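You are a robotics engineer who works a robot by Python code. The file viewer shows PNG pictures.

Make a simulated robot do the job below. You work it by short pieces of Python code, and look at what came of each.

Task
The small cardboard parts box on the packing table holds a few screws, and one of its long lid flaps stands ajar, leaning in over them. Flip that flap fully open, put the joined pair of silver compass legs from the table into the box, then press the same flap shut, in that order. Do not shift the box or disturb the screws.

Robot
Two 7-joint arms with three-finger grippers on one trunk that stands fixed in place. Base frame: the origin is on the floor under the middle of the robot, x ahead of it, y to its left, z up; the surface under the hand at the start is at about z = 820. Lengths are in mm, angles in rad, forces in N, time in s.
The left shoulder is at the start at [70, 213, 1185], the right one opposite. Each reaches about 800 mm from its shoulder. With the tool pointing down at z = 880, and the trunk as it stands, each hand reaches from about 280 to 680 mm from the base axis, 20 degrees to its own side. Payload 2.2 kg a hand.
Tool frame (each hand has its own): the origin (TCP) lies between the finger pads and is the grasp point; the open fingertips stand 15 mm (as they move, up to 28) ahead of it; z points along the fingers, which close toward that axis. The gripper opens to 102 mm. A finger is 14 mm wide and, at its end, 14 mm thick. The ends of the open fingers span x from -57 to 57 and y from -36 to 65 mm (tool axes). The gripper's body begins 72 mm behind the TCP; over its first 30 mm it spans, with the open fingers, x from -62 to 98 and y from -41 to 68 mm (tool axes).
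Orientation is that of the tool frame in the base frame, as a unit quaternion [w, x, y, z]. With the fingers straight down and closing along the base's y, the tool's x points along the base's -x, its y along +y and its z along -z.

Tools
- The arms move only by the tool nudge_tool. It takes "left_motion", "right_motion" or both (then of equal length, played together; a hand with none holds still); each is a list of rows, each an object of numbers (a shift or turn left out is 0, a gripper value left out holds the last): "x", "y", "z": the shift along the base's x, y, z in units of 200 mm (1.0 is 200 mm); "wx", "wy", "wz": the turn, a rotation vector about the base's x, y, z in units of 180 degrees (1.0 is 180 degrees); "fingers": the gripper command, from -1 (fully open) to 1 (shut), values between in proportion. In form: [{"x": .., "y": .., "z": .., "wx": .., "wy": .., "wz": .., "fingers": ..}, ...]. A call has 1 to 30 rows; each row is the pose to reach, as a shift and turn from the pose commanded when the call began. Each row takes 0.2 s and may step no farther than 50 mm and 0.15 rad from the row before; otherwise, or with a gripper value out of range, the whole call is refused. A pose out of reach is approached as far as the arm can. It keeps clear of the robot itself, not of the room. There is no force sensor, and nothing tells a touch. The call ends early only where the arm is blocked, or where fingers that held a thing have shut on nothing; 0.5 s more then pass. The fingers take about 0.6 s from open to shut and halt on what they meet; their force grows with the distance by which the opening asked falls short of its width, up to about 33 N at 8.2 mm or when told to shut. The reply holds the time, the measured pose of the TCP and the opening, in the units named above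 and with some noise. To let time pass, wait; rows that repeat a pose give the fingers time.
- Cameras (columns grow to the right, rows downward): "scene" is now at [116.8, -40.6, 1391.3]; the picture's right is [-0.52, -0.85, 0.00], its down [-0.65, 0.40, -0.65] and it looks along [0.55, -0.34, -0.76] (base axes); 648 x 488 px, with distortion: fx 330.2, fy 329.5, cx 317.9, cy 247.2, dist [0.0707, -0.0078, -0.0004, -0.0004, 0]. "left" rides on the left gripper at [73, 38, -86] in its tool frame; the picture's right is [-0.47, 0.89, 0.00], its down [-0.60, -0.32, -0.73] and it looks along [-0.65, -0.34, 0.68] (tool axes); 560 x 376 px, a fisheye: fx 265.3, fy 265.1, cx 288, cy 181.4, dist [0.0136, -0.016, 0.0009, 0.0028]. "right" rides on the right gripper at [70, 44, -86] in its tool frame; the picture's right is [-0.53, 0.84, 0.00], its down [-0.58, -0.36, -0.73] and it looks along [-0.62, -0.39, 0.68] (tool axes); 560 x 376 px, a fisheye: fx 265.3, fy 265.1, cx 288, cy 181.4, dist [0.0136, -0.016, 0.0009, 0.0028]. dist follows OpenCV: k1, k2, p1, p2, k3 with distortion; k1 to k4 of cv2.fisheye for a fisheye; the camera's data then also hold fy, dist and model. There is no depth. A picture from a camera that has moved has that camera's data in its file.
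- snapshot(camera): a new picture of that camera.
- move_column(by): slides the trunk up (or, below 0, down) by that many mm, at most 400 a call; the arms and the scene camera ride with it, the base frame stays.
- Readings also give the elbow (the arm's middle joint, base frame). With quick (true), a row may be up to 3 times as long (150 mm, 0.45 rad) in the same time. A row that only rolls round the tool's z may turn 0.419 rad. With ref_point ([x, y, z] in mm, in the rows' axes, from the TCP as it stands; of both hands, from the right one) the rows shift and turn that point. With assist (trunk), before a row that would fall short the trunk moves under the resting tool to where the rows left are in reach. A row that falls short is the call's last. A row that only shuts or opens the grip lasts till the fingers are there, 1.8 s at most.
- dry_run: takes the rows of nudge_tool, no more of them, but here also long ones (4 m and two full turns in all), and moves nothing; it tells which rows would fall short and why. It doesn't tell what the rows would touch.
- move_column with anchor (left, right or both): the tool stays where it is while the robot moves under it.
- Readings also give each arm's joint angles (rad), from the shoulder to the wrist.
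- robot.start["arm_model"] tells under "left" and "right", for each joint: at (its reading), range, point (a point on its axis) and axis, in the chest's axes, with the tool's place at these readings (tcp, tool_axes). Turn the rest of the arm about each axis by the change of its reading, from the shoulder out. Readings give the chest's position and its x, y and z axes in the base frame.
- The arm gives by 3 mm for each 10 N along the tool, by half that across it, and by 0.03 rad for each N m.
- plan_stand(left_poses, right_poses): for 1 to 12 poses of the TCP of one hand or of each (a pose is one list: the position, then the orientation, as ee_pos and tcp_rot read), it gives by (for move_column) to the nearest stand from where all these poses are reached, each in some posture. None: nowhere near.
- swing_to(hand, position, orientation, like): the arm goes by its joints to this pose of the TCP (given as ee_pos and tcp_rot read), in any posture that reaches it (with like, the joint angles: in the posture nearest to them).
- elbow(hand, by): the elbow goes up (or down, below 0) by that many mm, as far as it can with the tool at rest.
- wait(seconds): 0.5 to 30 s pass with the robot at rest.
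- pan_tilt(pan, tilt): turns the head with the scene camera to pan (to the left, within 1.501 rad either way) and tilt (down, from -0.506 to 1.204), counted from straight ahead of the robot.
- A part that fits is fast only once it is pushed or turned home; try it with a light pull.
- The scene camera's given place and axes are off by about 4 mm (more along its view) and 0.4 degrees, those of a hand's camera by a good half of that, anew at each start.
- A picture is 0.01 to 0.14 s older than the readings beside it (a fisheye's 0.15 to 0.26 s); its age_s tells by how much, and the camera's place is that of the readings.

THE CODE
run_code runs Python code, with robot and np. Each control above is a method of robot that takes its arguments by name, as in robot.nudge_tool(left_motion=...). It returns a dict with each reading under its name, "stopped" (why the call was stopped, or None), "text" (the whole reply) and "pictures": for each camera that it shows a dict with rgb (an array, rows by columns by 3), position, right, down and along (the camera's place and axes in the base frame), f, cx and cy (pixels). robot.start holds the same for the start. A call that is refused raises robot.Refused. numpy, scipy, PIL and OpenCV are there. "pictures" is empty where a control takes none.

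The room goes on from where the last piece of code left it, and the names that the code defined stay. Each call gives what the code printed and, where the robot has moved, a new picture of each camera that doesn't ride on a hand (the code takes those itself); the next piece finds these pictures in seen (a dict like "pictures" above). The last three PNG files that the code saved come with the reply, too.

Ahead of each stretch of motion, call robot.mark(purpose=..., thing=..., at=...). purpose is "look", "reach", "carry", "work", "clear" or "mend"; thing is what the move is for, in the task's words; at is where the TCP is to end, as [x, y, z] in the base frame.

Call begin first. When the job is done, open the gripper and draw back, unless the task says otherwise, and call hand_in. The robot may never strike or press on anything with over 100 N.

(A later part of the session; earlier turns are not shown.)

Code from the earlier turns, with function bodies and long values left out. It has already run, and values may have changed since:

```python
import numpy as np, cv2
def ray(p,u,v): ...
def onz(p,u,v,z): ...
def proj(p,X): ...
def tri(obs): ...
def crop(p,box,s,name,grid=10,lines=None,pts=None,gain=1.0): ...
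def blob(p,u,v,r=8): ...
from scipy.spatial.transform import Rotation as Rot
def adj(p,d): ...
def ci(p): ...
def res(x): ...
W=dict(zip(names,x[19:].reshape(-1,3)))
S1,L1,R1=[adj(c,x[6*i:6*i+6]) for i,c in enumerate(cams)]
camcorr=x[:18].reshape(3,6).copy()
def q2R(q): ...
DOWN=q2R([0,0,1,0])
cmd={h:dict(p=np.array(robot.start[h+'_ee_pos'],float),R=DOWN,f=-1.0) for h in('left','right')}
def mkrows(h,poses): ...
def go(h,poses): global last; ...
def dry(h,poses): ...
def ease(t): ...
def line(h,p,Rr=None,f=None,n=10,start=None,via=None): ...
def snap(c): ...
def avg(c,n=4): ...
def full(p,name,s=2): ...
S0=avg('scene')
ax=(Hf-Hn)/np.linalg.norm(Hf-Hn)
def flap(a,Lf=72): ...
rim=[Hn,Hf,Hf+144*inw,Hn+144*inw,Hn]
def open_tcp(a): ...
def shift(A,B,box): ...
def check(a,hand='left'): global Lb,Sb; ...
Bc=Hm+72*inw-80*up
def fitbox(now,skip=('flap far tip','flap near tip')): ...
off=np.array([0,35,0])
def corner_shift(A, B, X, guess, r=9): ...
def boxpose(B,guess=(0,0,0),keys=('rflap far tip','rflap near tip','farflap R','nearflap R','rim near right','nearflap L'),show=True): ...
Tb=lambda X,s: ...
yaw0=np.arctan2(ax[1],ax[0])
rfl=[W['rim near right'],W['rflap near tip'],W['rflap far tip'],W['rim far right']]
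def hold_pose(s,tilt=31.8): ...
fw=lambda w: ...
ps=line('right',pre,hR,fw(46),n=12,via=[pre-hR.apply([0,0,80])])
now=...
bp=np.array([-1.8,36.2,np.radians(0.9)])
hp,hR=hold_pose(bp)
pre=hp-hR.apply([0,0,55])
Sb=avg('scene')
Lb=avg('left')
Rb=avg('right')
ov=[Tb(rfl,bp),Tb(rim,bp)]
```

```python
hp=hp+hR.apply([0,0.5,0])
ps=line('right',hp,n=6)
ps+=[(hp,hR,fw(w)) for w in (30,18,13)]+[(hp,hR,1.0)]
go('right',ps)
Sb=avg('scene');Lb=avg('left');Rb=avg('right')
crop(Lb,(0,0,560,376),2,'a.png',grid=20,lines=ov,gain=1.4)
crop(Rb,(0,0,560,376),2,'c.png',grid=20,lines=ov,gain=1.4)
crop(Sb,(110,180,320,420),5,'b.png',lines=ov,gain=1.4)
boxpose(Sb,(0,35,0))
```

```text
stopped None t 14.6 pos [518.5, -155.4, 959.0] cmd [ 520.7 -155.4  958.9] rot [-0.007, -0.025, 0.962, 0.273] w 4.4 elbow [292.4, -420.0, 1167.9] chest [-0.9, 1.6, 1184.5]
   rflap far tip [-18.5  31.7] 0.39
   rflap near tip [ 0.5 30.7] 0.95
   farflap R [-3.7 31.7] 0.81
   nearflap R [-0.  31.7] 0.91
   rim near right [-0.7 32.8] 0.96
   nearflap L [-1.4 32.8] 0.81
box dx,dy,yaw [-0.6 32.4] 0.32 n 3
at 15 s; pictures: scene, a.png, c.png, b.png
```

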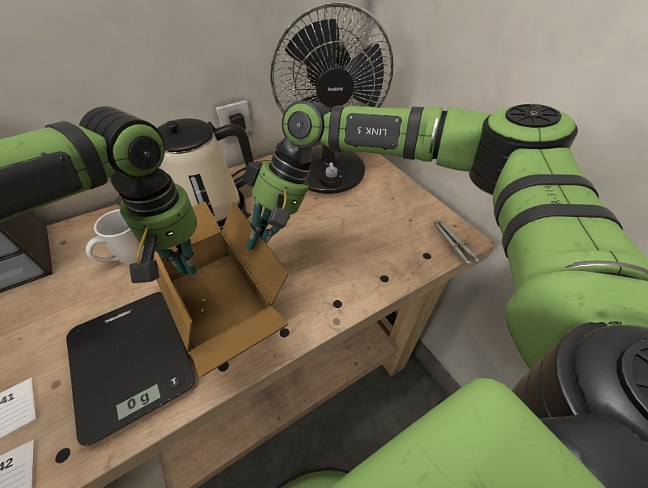

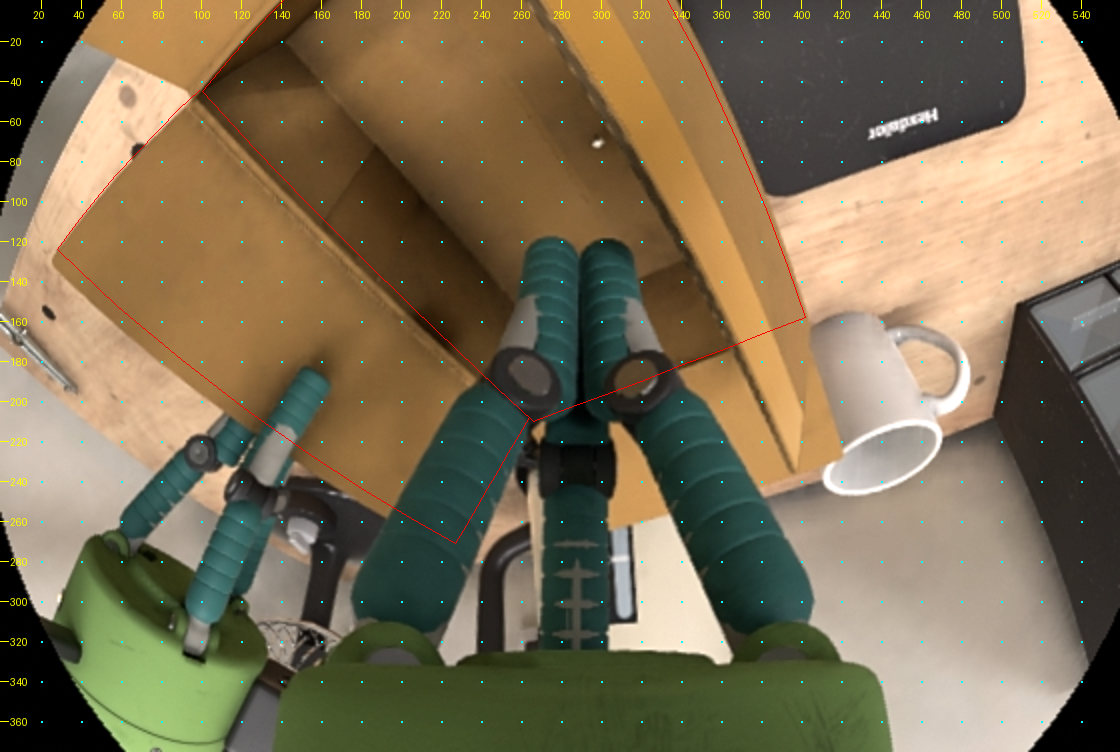

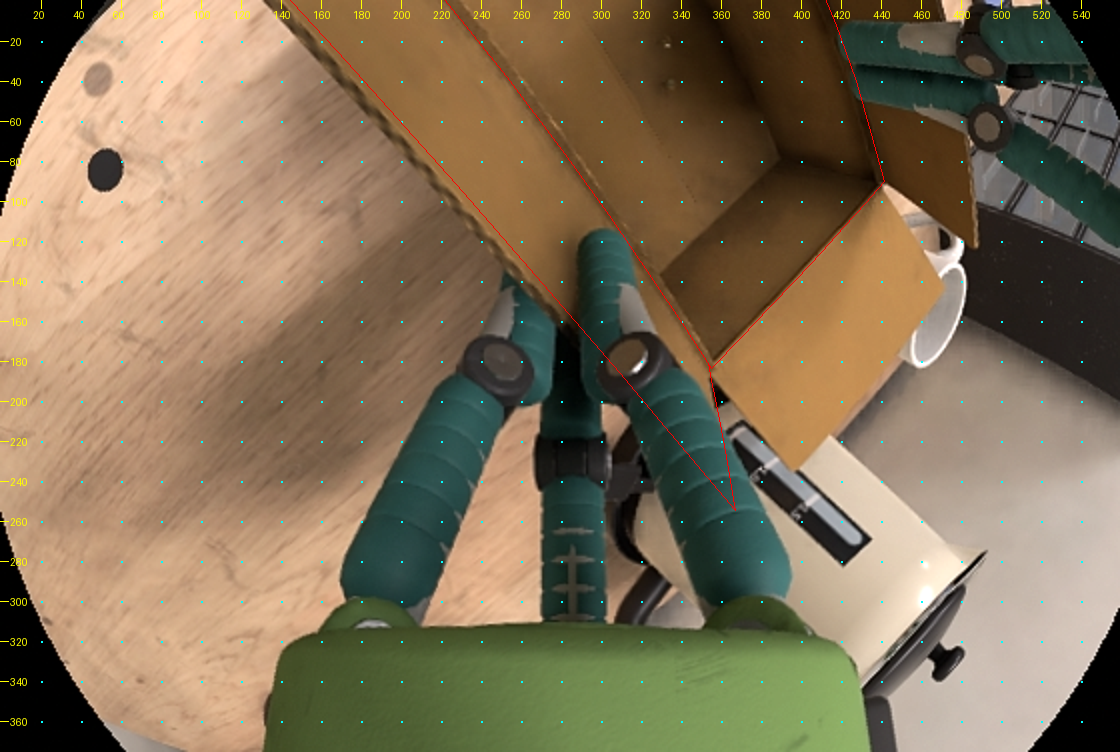

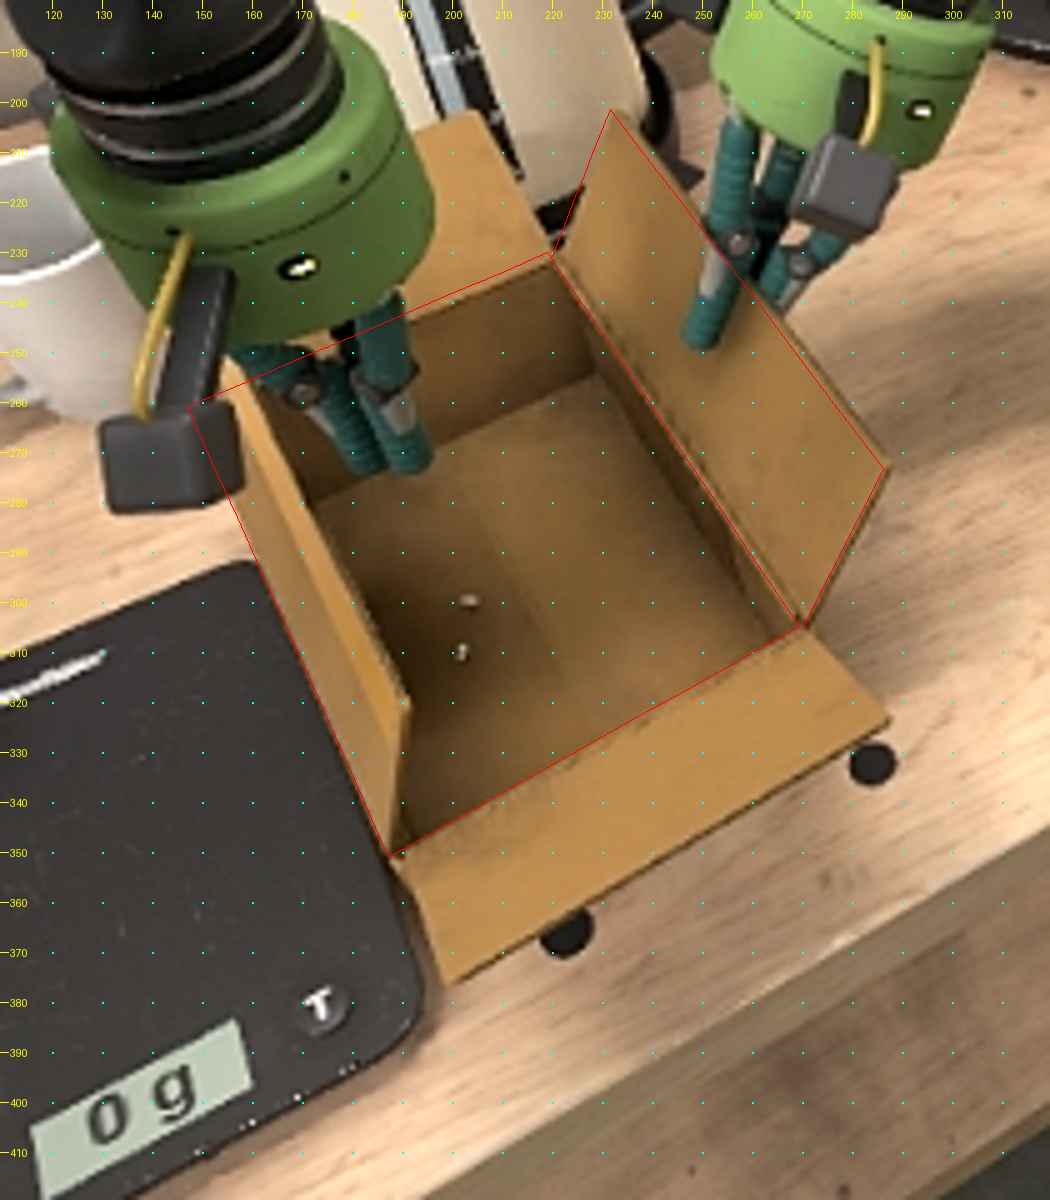

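```python
def go2(pl,pr):
    global last
    r=robot.nudge_tool(left_motion=mkrows('left',pl),right_motion=mkrows('right',pr)); last=r
    for h,ps in(('left',pl),('right',pr)):
        cmd[h]=dict(p=np.array(ps[-1][0],float),R=ps[-1][1],f=ps[-1][2])
        print(h,'stopped',r['stopped'],'t',r['clock'],'pos',r[h+'_ee_pos'],'cmd',cmd[h]['p'].round(1),'rot',r[h+'_tcp_rot'],'w',r[h+'_width'],'elbow',r[h+'_elbow'])
    if r['stopped']: print(r['text'])
    return r
dR=Rot.from_rotvec([0,0,np.radians(-0.85)])
hp0=dR.apply(cmd['right']['p']-(Bc+[-1,34.5,0]))+Bc; hR0=dR*hR
robot.mark(purpose='mend',thing='cardboard parts box',at=hp0.tolist())
go2(line('left',[517,-57,977],n=9),line('right',hp0,hR0,n=9))
def check(a):
    global Sb,Lb,Rb
    Sb=avg('scene');Lb=avg('left');Rb=avg('right')
    ov=[flap(a),rim,rfl]
    crop(Lb,(0,0,560,376),2,'a.png',grid=20,lines=ov,gain=1.4)
    crop(Rb,(260,0,560,260),4,'c.png',grid=20,lines=ov,gain=1.4)
    crop(Sb,(100,180,320,400),5,'b.png',lines=ov,gain=1.4)
    try: boxpose(Sb)
    except Exception as e: print('boxpose failed',e)
check(69)
```

```text
left stopped None t 16.8 pos [517.4, -58.0, 976.8] cmd [517. -57. 977.] rot [0.0, -0.001, 1.0, 0.001] w 0.0 elbow [365.8, 176.9, 1232.7]
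right stopped None t 16.8 pos [517.9, -190.0, 960.1] cmd [ 520.  -189.9  958.9] rot [-0.005, -0.02, 0.962, 0.274] w 4.4 elbow [275.9, -432.5, 1170.9]
   rflap far tip [ 0.8 -0.5] 0.93
   rflap near tip [-0.2 -3.2] 0.95
   farflap R [-0.8 -0.8] 0.98
   nearflap R [-0.6 -1.3] 0.99
   rim near right [-0.9 -1.8] 0.96
   nearflap L [-0.3 -0. ] 0.94
box dx,dy,yaw [-0.5 -1.2] 0.1 n 6
at 17 s; pictures: scene, a.png, c.png, b.png
```

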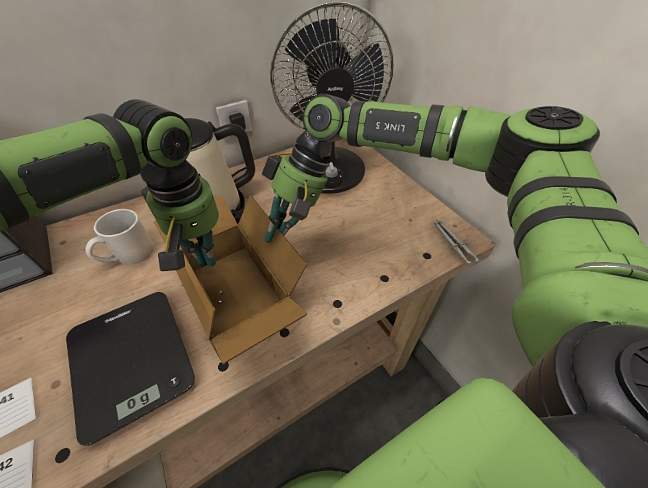

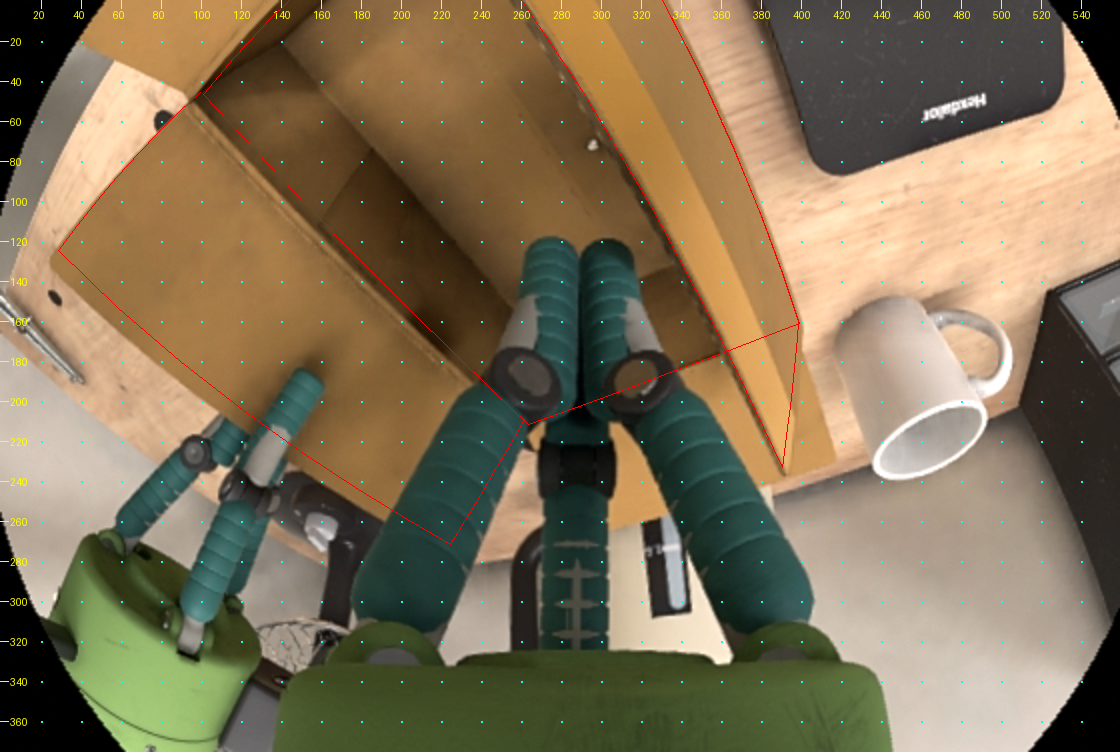

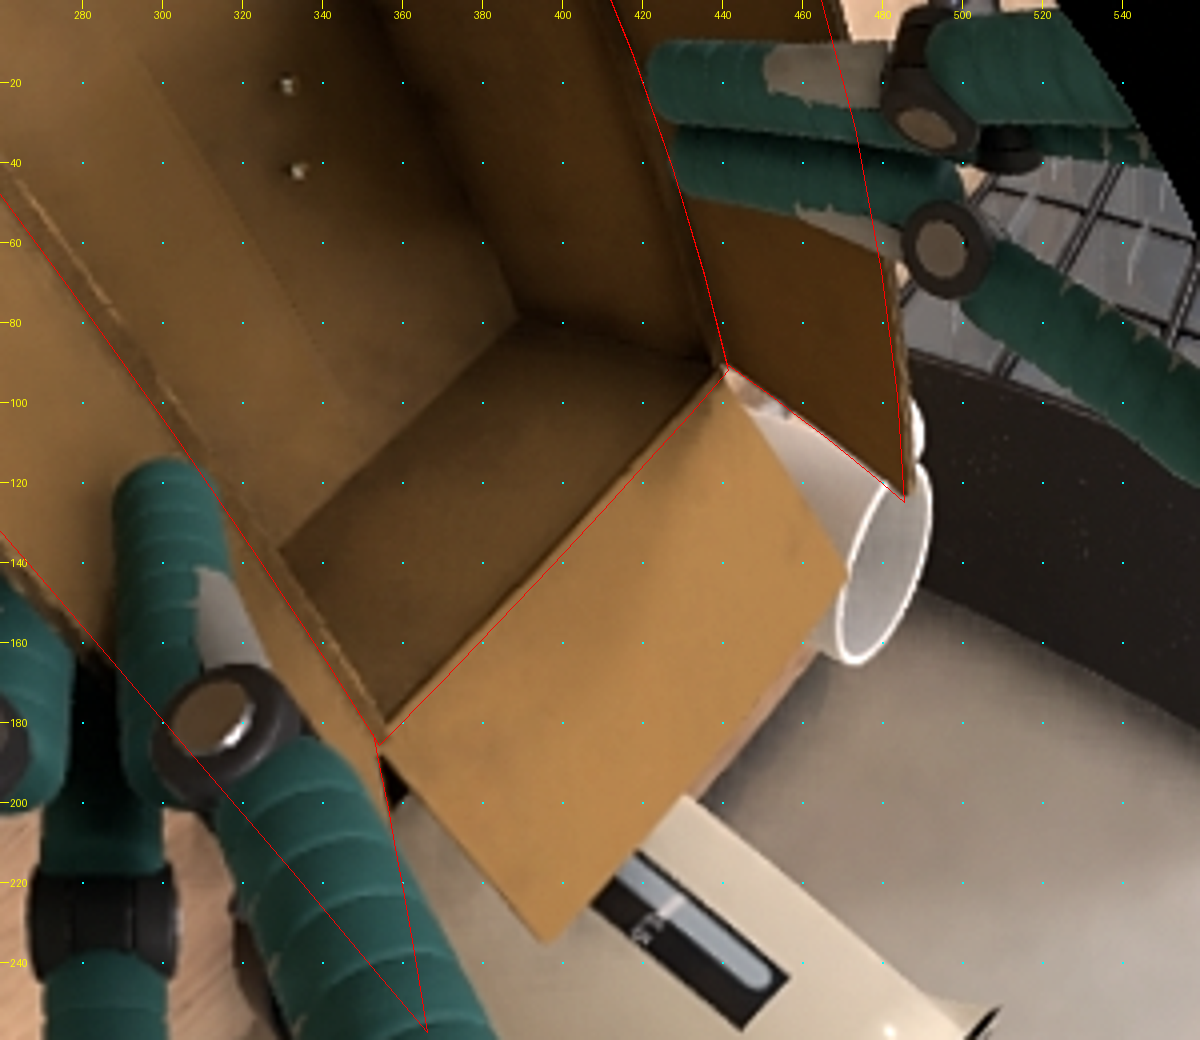

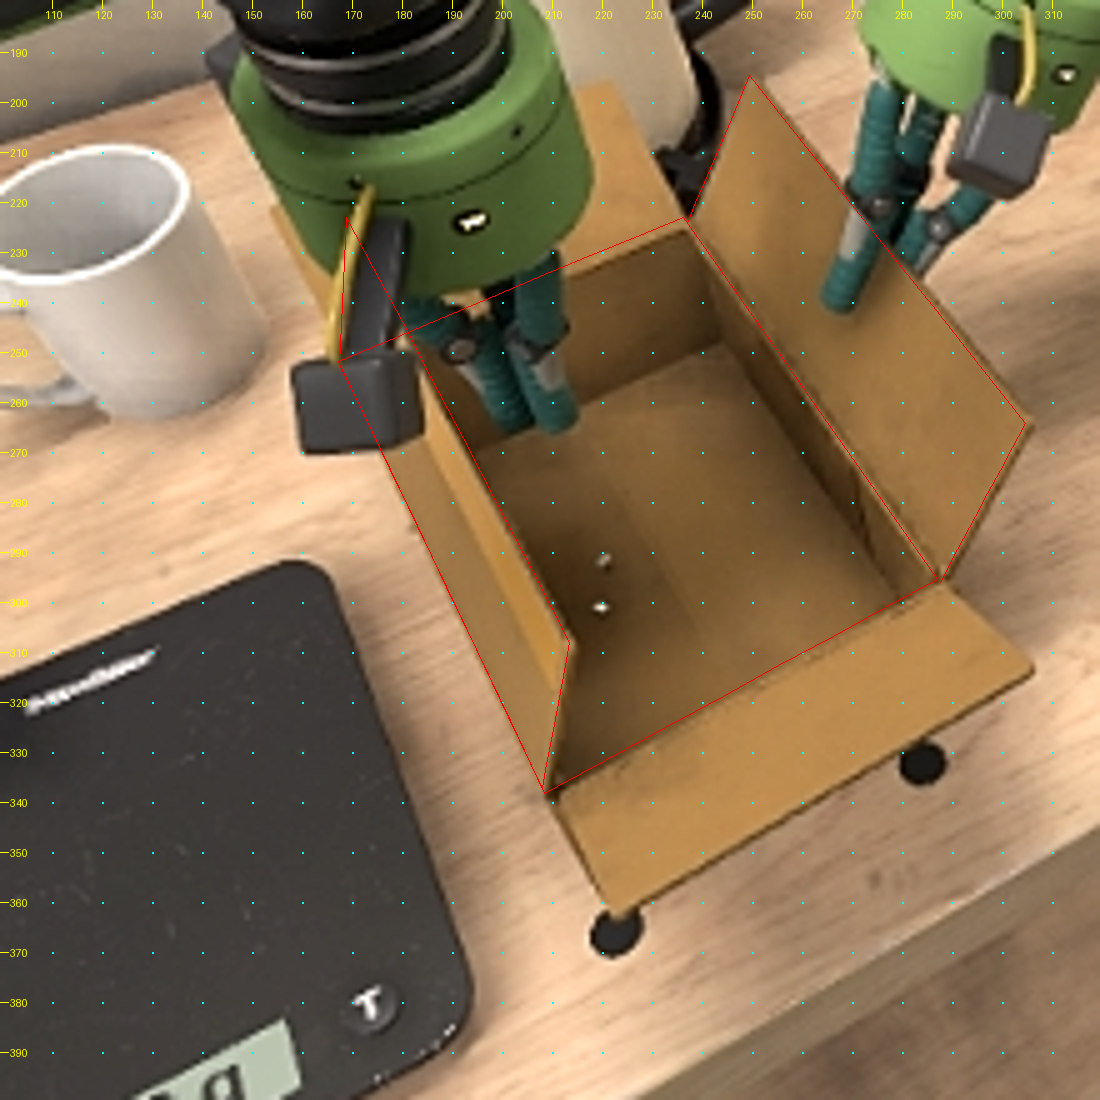

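```python
robot.mark(purpose='work',thing='ajar long lid flap',at=open_tcp(150).tolist())
go('left',[(np.array([517.2,-53,977.5]),DOWN,1)]+[(open_tcp(a),DOWN,1) for a in (69,74,79,83)])
check(83)
```

```text
stopped None t 18.2 pos [516.6, -32.4, 983.2] cmd [516.6 -31.2 982.5] rot [0.0, 0.0, 1.0, 0.001] w 0.0 elbow [367.9, 199.4, 1236.5] chest [-0.9, 1.7, 1184.1]
   rflap far tip [ 0.9 -0.6] 0.92
   rflap near tip [ 0.1 -3.7] 0.95
   farflap R [-0.5 -0.5] 1.0
   nearflap R [-0.4 -1.8] 0.99
   rim near right [-0.6 -2.3] 0.96
   nearflap L [-0.2 -0.1] 0.92
box dx,dy,yaw [-0.3 -1.3] 0.19 n 6
at 18 s; pictures: scene, a.png, c.png, b.png
```

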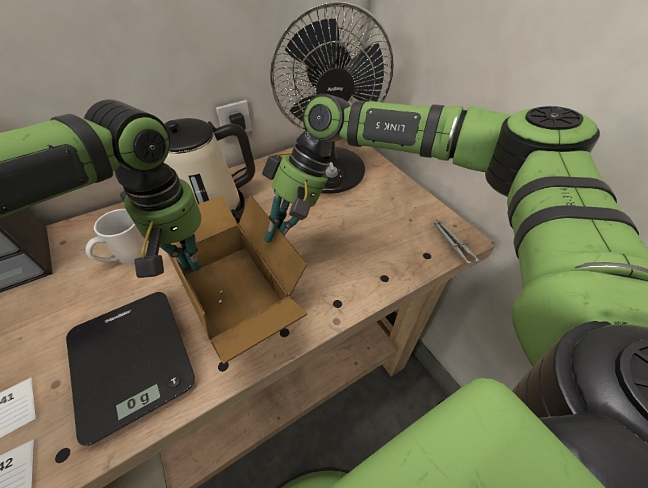

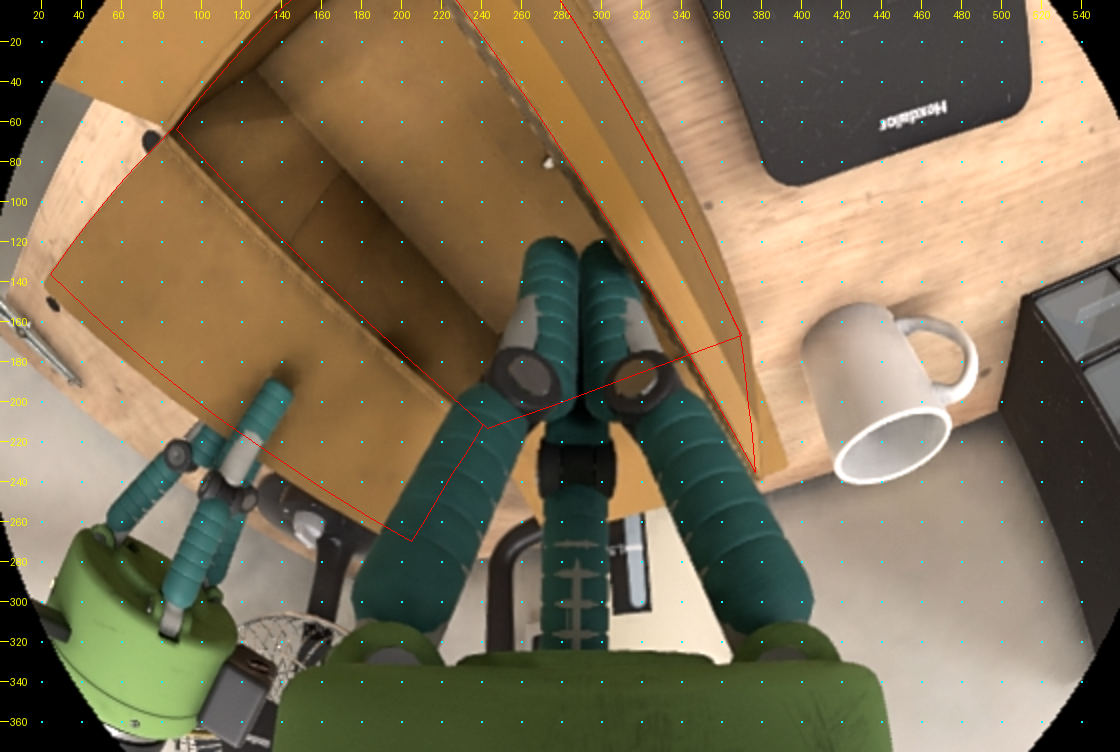

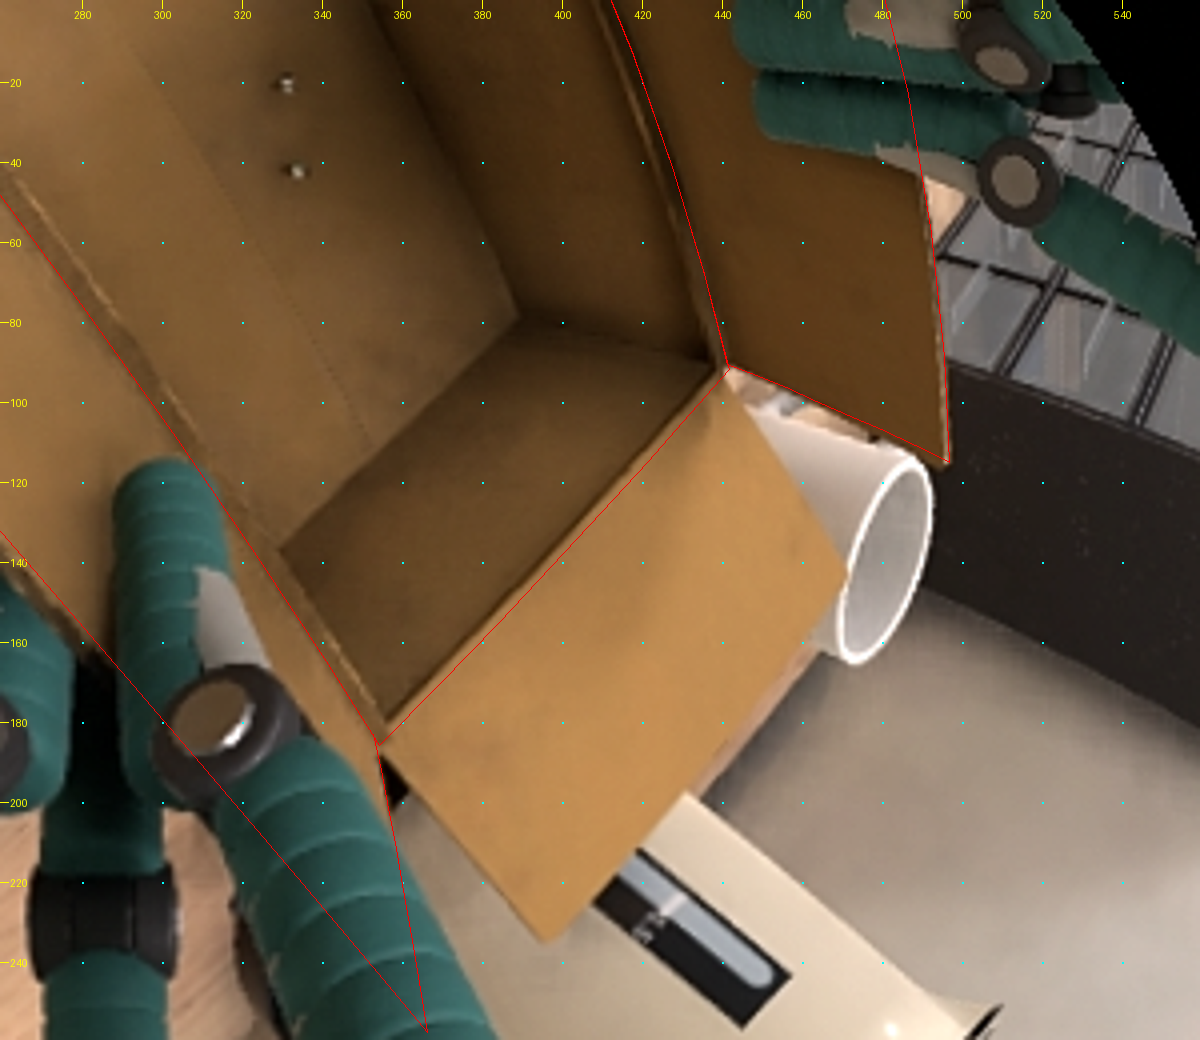

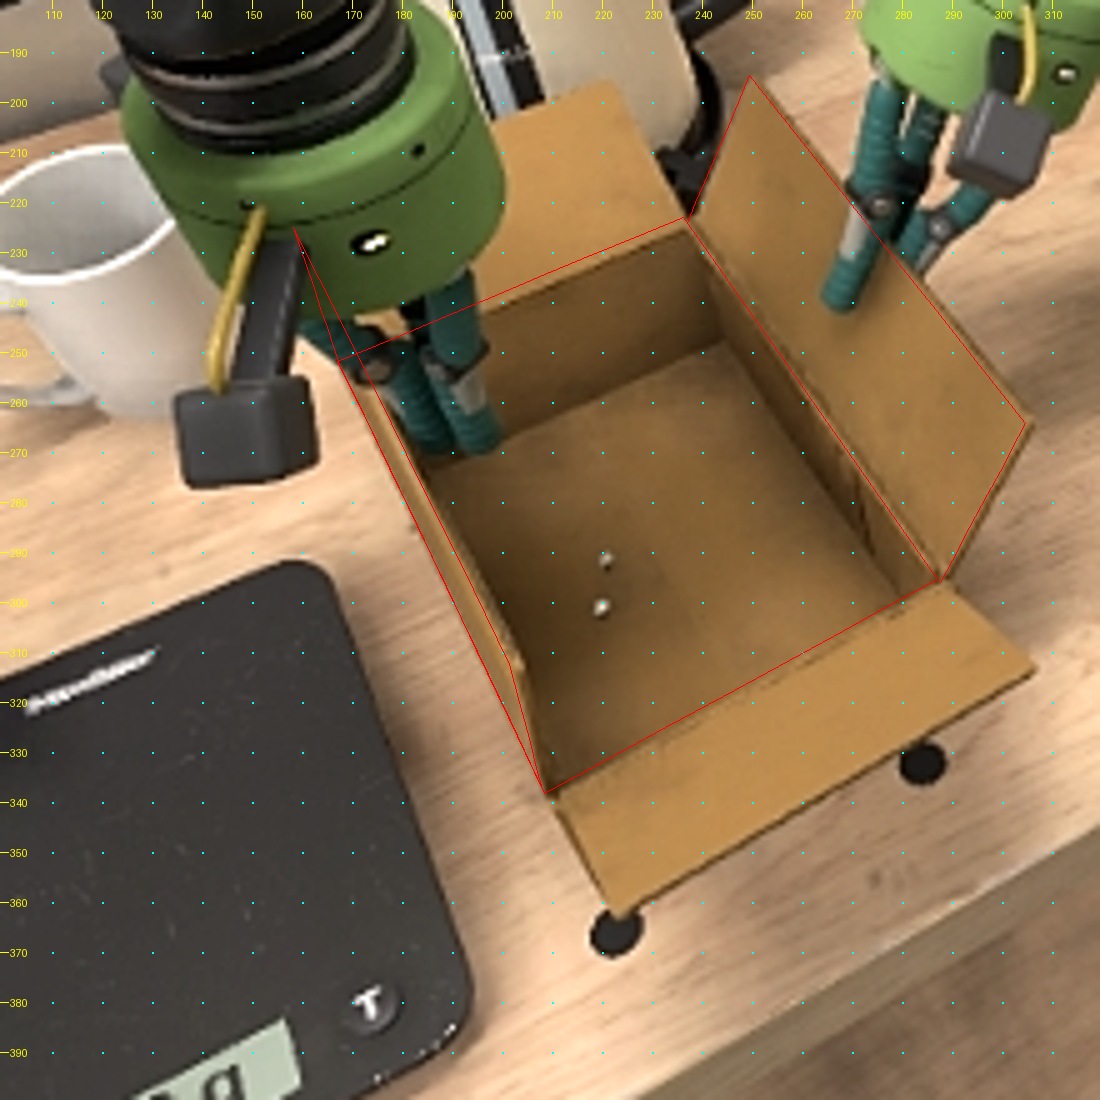

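```python
go('left',[(open_tcp(a),DOWN,1) for a in (87,93,100,107,114,120)])
print(last['right_ee_pos'],last['right_tcp_rot'])
check(120)
```

```text
stopped None t 19.8 pos [513.3, 6.5, 974.7] cmd [515.2   7.3 975.8] rot [0.0, 0.0, 1.0, 0.001] w 0.0 elbow [367.0, 239.9, 1238.3] chest [0.4, -0.2, 1185.5]
[518.0, -190.1, 960.2] [-0.005, -0.02, 0.962, 0.274]
   rflap far tip [ 1. -1.] 0.92
   rflap near tip [ 0.1 -4.1] 0.95
   farflap R [-0.2 -0.5] 1.0
   nearflap R [-0.5 -2.1] 0.99
   rim near right [-0.3 -2.1] 0.96
   nearflap L [ 0.2 -0.1] 0.91
box dx,dy,yaw [-0.1 -1.5] 0.17 n 6
at 20 s; pictures: scene, a.png, c.png, b.png
```

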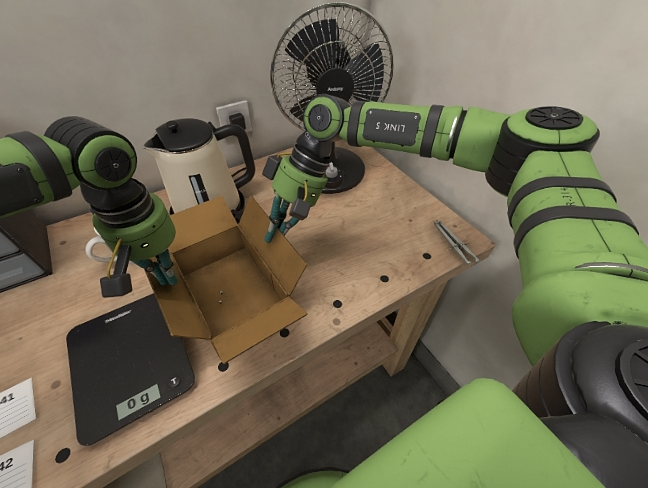

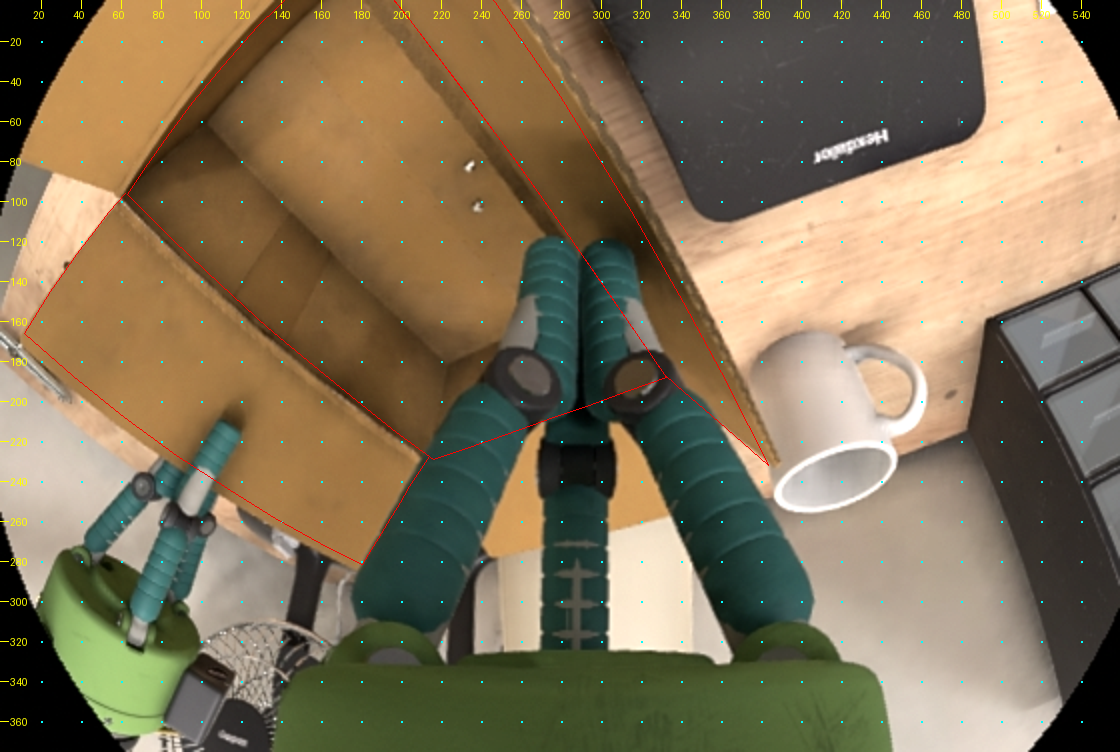

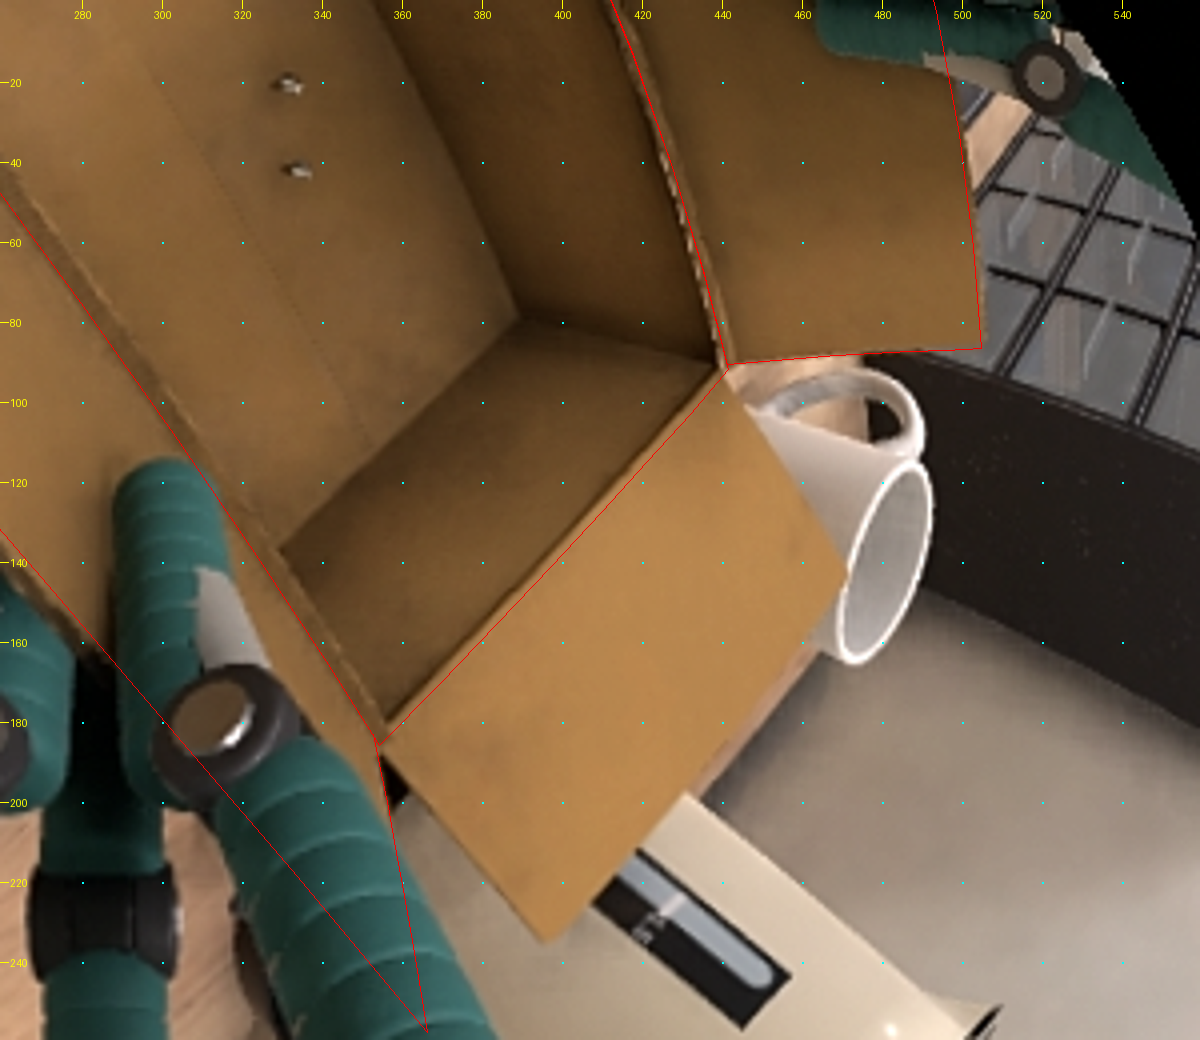

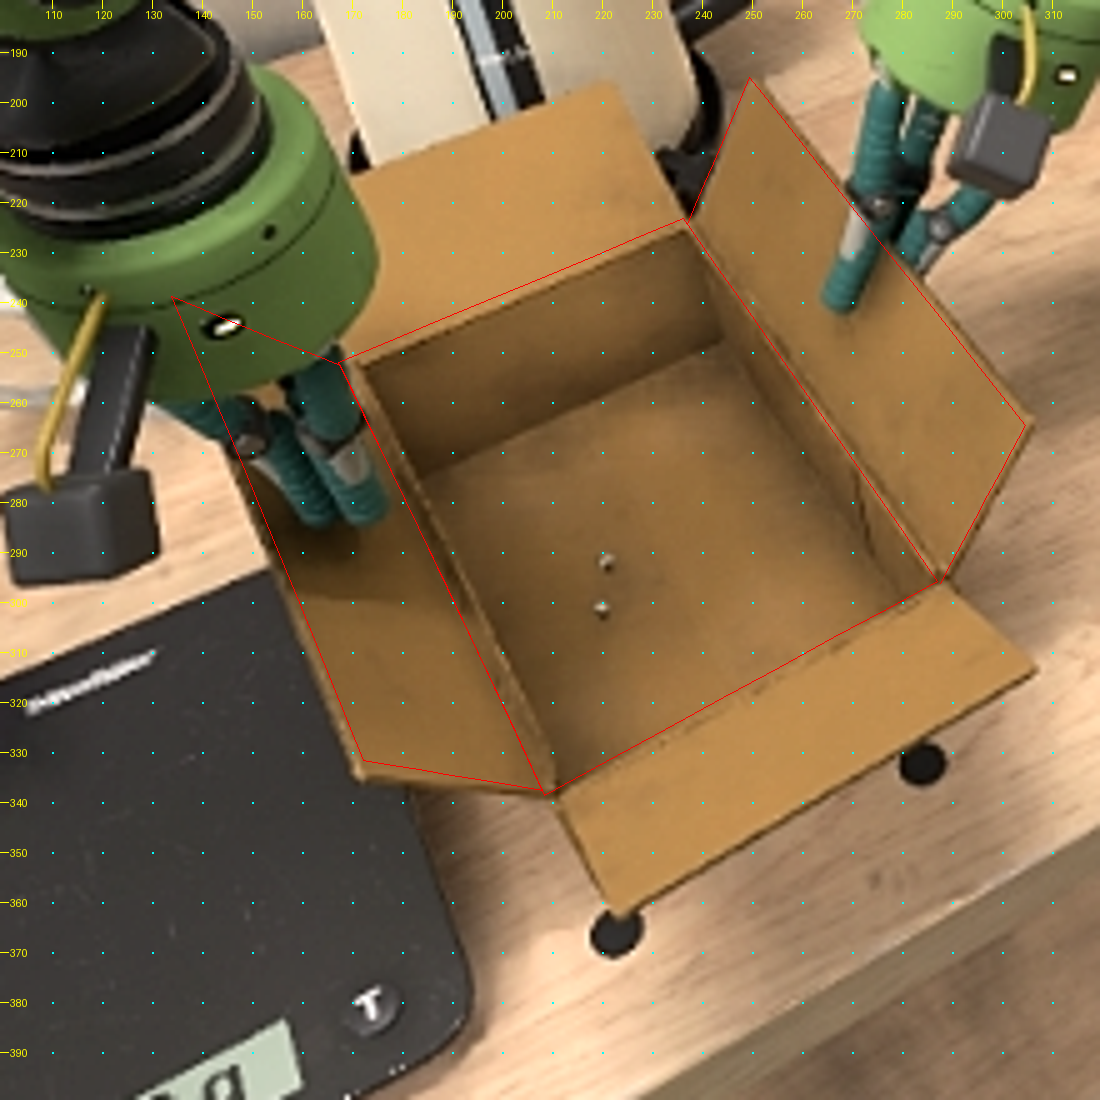

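```python
from scipy.ndimage import map_coordinates
def flap_angle(p,lo,hi):
    a_=p['rgb'].astype(float); c=(a_[...,0]-a_[...,2])/(a_[...,0]+a_[...,2]+10)
    best=[]
    for a in np.arange(lo,hi,0.25):
        F=flap(a); Q=proj(p,np.linspace(F[0],F[1],30)[15:29]); t=Q[-1]-Q[0]; t/=np.linalg.norm(t); n=np.array([-t[1],t[0]])
        if n@(proj(p,F[2])[0]-Q[-1])<0: n=-n
        smp=lambda Z:map_coordinates(c,[Z[:,1],Z[:,0]],order=1).mean()
        best.append((smp(Q+1.0*n)-smp(Q-2.5*n),a))
    return max(best)[1]
prev=flap_angle(Sb,105,140); print('now',prev)
acmd=120
for nxt in (128,136,144,152):
    go('left',[(open_tcp(a),DOWN,1) for a in np.linspace(acmd,nxt,3)[1:]]); acmd=nxt
    Sb=avg('scene',2); m=flap_angle(Sb,110,175); print('  cmd',nxt,'flap',m,last['right_ee_pos'],last['right_tcp_rot']); s=boxpose(Sb,show=False)
    if m-prev<5 or np.hypot(s[0],s[1]+1.4)>2 or last['stopped']: break
    prev=m
check(m)
```

```text
now 127.0
stopped None t 20.6 pos [514.1, 13.6, 970.8] cmd [514.9  14.2 971.4] rot [0.0, -0.001, 1.0, 0.001] w 0.0 elbow [367.4, 245.2, 1235.8] chest [0.4, -0.3, 1185.5]
  cmd 128 flap 135.5 [517.9, -190.0, 960.1] [-0.004, -0.02, 0.962, 0.273]
box dx,dy,yaw [-0.4 -1.4] 0.16 n 6
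stopped None t 21.4 pos [513.6, 18.7, 965.3] cmd [514.7  20.5 966.1] rot [0.0, 0.0, 1.0, 0.001] w 0.0 elbow [367.8, 251.4, 1233.4] chest [0.4, -0.1, 1185.5]
  cmd 136 flap 144.25 [518.0, -190.0, 960.1] [-0.004, -0.021, 0.962, 0.273]
box dx,dy,yaw [-0.2 -1.3] 0.16 n 6
stopped None t 22.1 pos [514.9, 23.9, 959.2] cmd [514.5  25.9 959.9] rot [0.0, -0.001, 1.0, 0.001] w 0.0 elbow [367.5, 253.9, 1230.5] chest [0.4, -0.2, 1185.5]
  cmd 144 flap 154.5 [517.9, -190.1, 960.2] [-0.005, -0.019, 0.962, 0.274]
box dx,dy,yaw [-0.4 -1.4] 0.16 n 6
stopped None t 22.8 pos [515.1, 29.2, 952.9] cmd [514.3  30.5 953. ] rot [0.0, 0.0, 1.0, 0.001] w 0.0 elbow [369.1, 255.0, 1227.4] chest [0.3, -0.3, 1185.5]
  cmd 152 flap 164.5 [517.9, -190.2, 960.1] [-0.005, -0.019, 0.962, 0.274]
box dx,dy,yaw [-0.3 -1.5] 0.12 n 6
   rflap far tip [ 0.8 -1. ] 0.91
   rflap near tip [-0.3 -3.6] 0.94
   farflap R [-0.6 -0.8] 1.0
   nearflap R [-0.5 -1.8] 0.99
   rim near right [-0.5 -2. ] 0.97
   nearflap L [ 0.  -0.1] 0.92
box dx,dy,yaw [-0.3 -1.5] 0.11 n 6
at 23 s; pictures: scene, a.png, c.png, b.png
```

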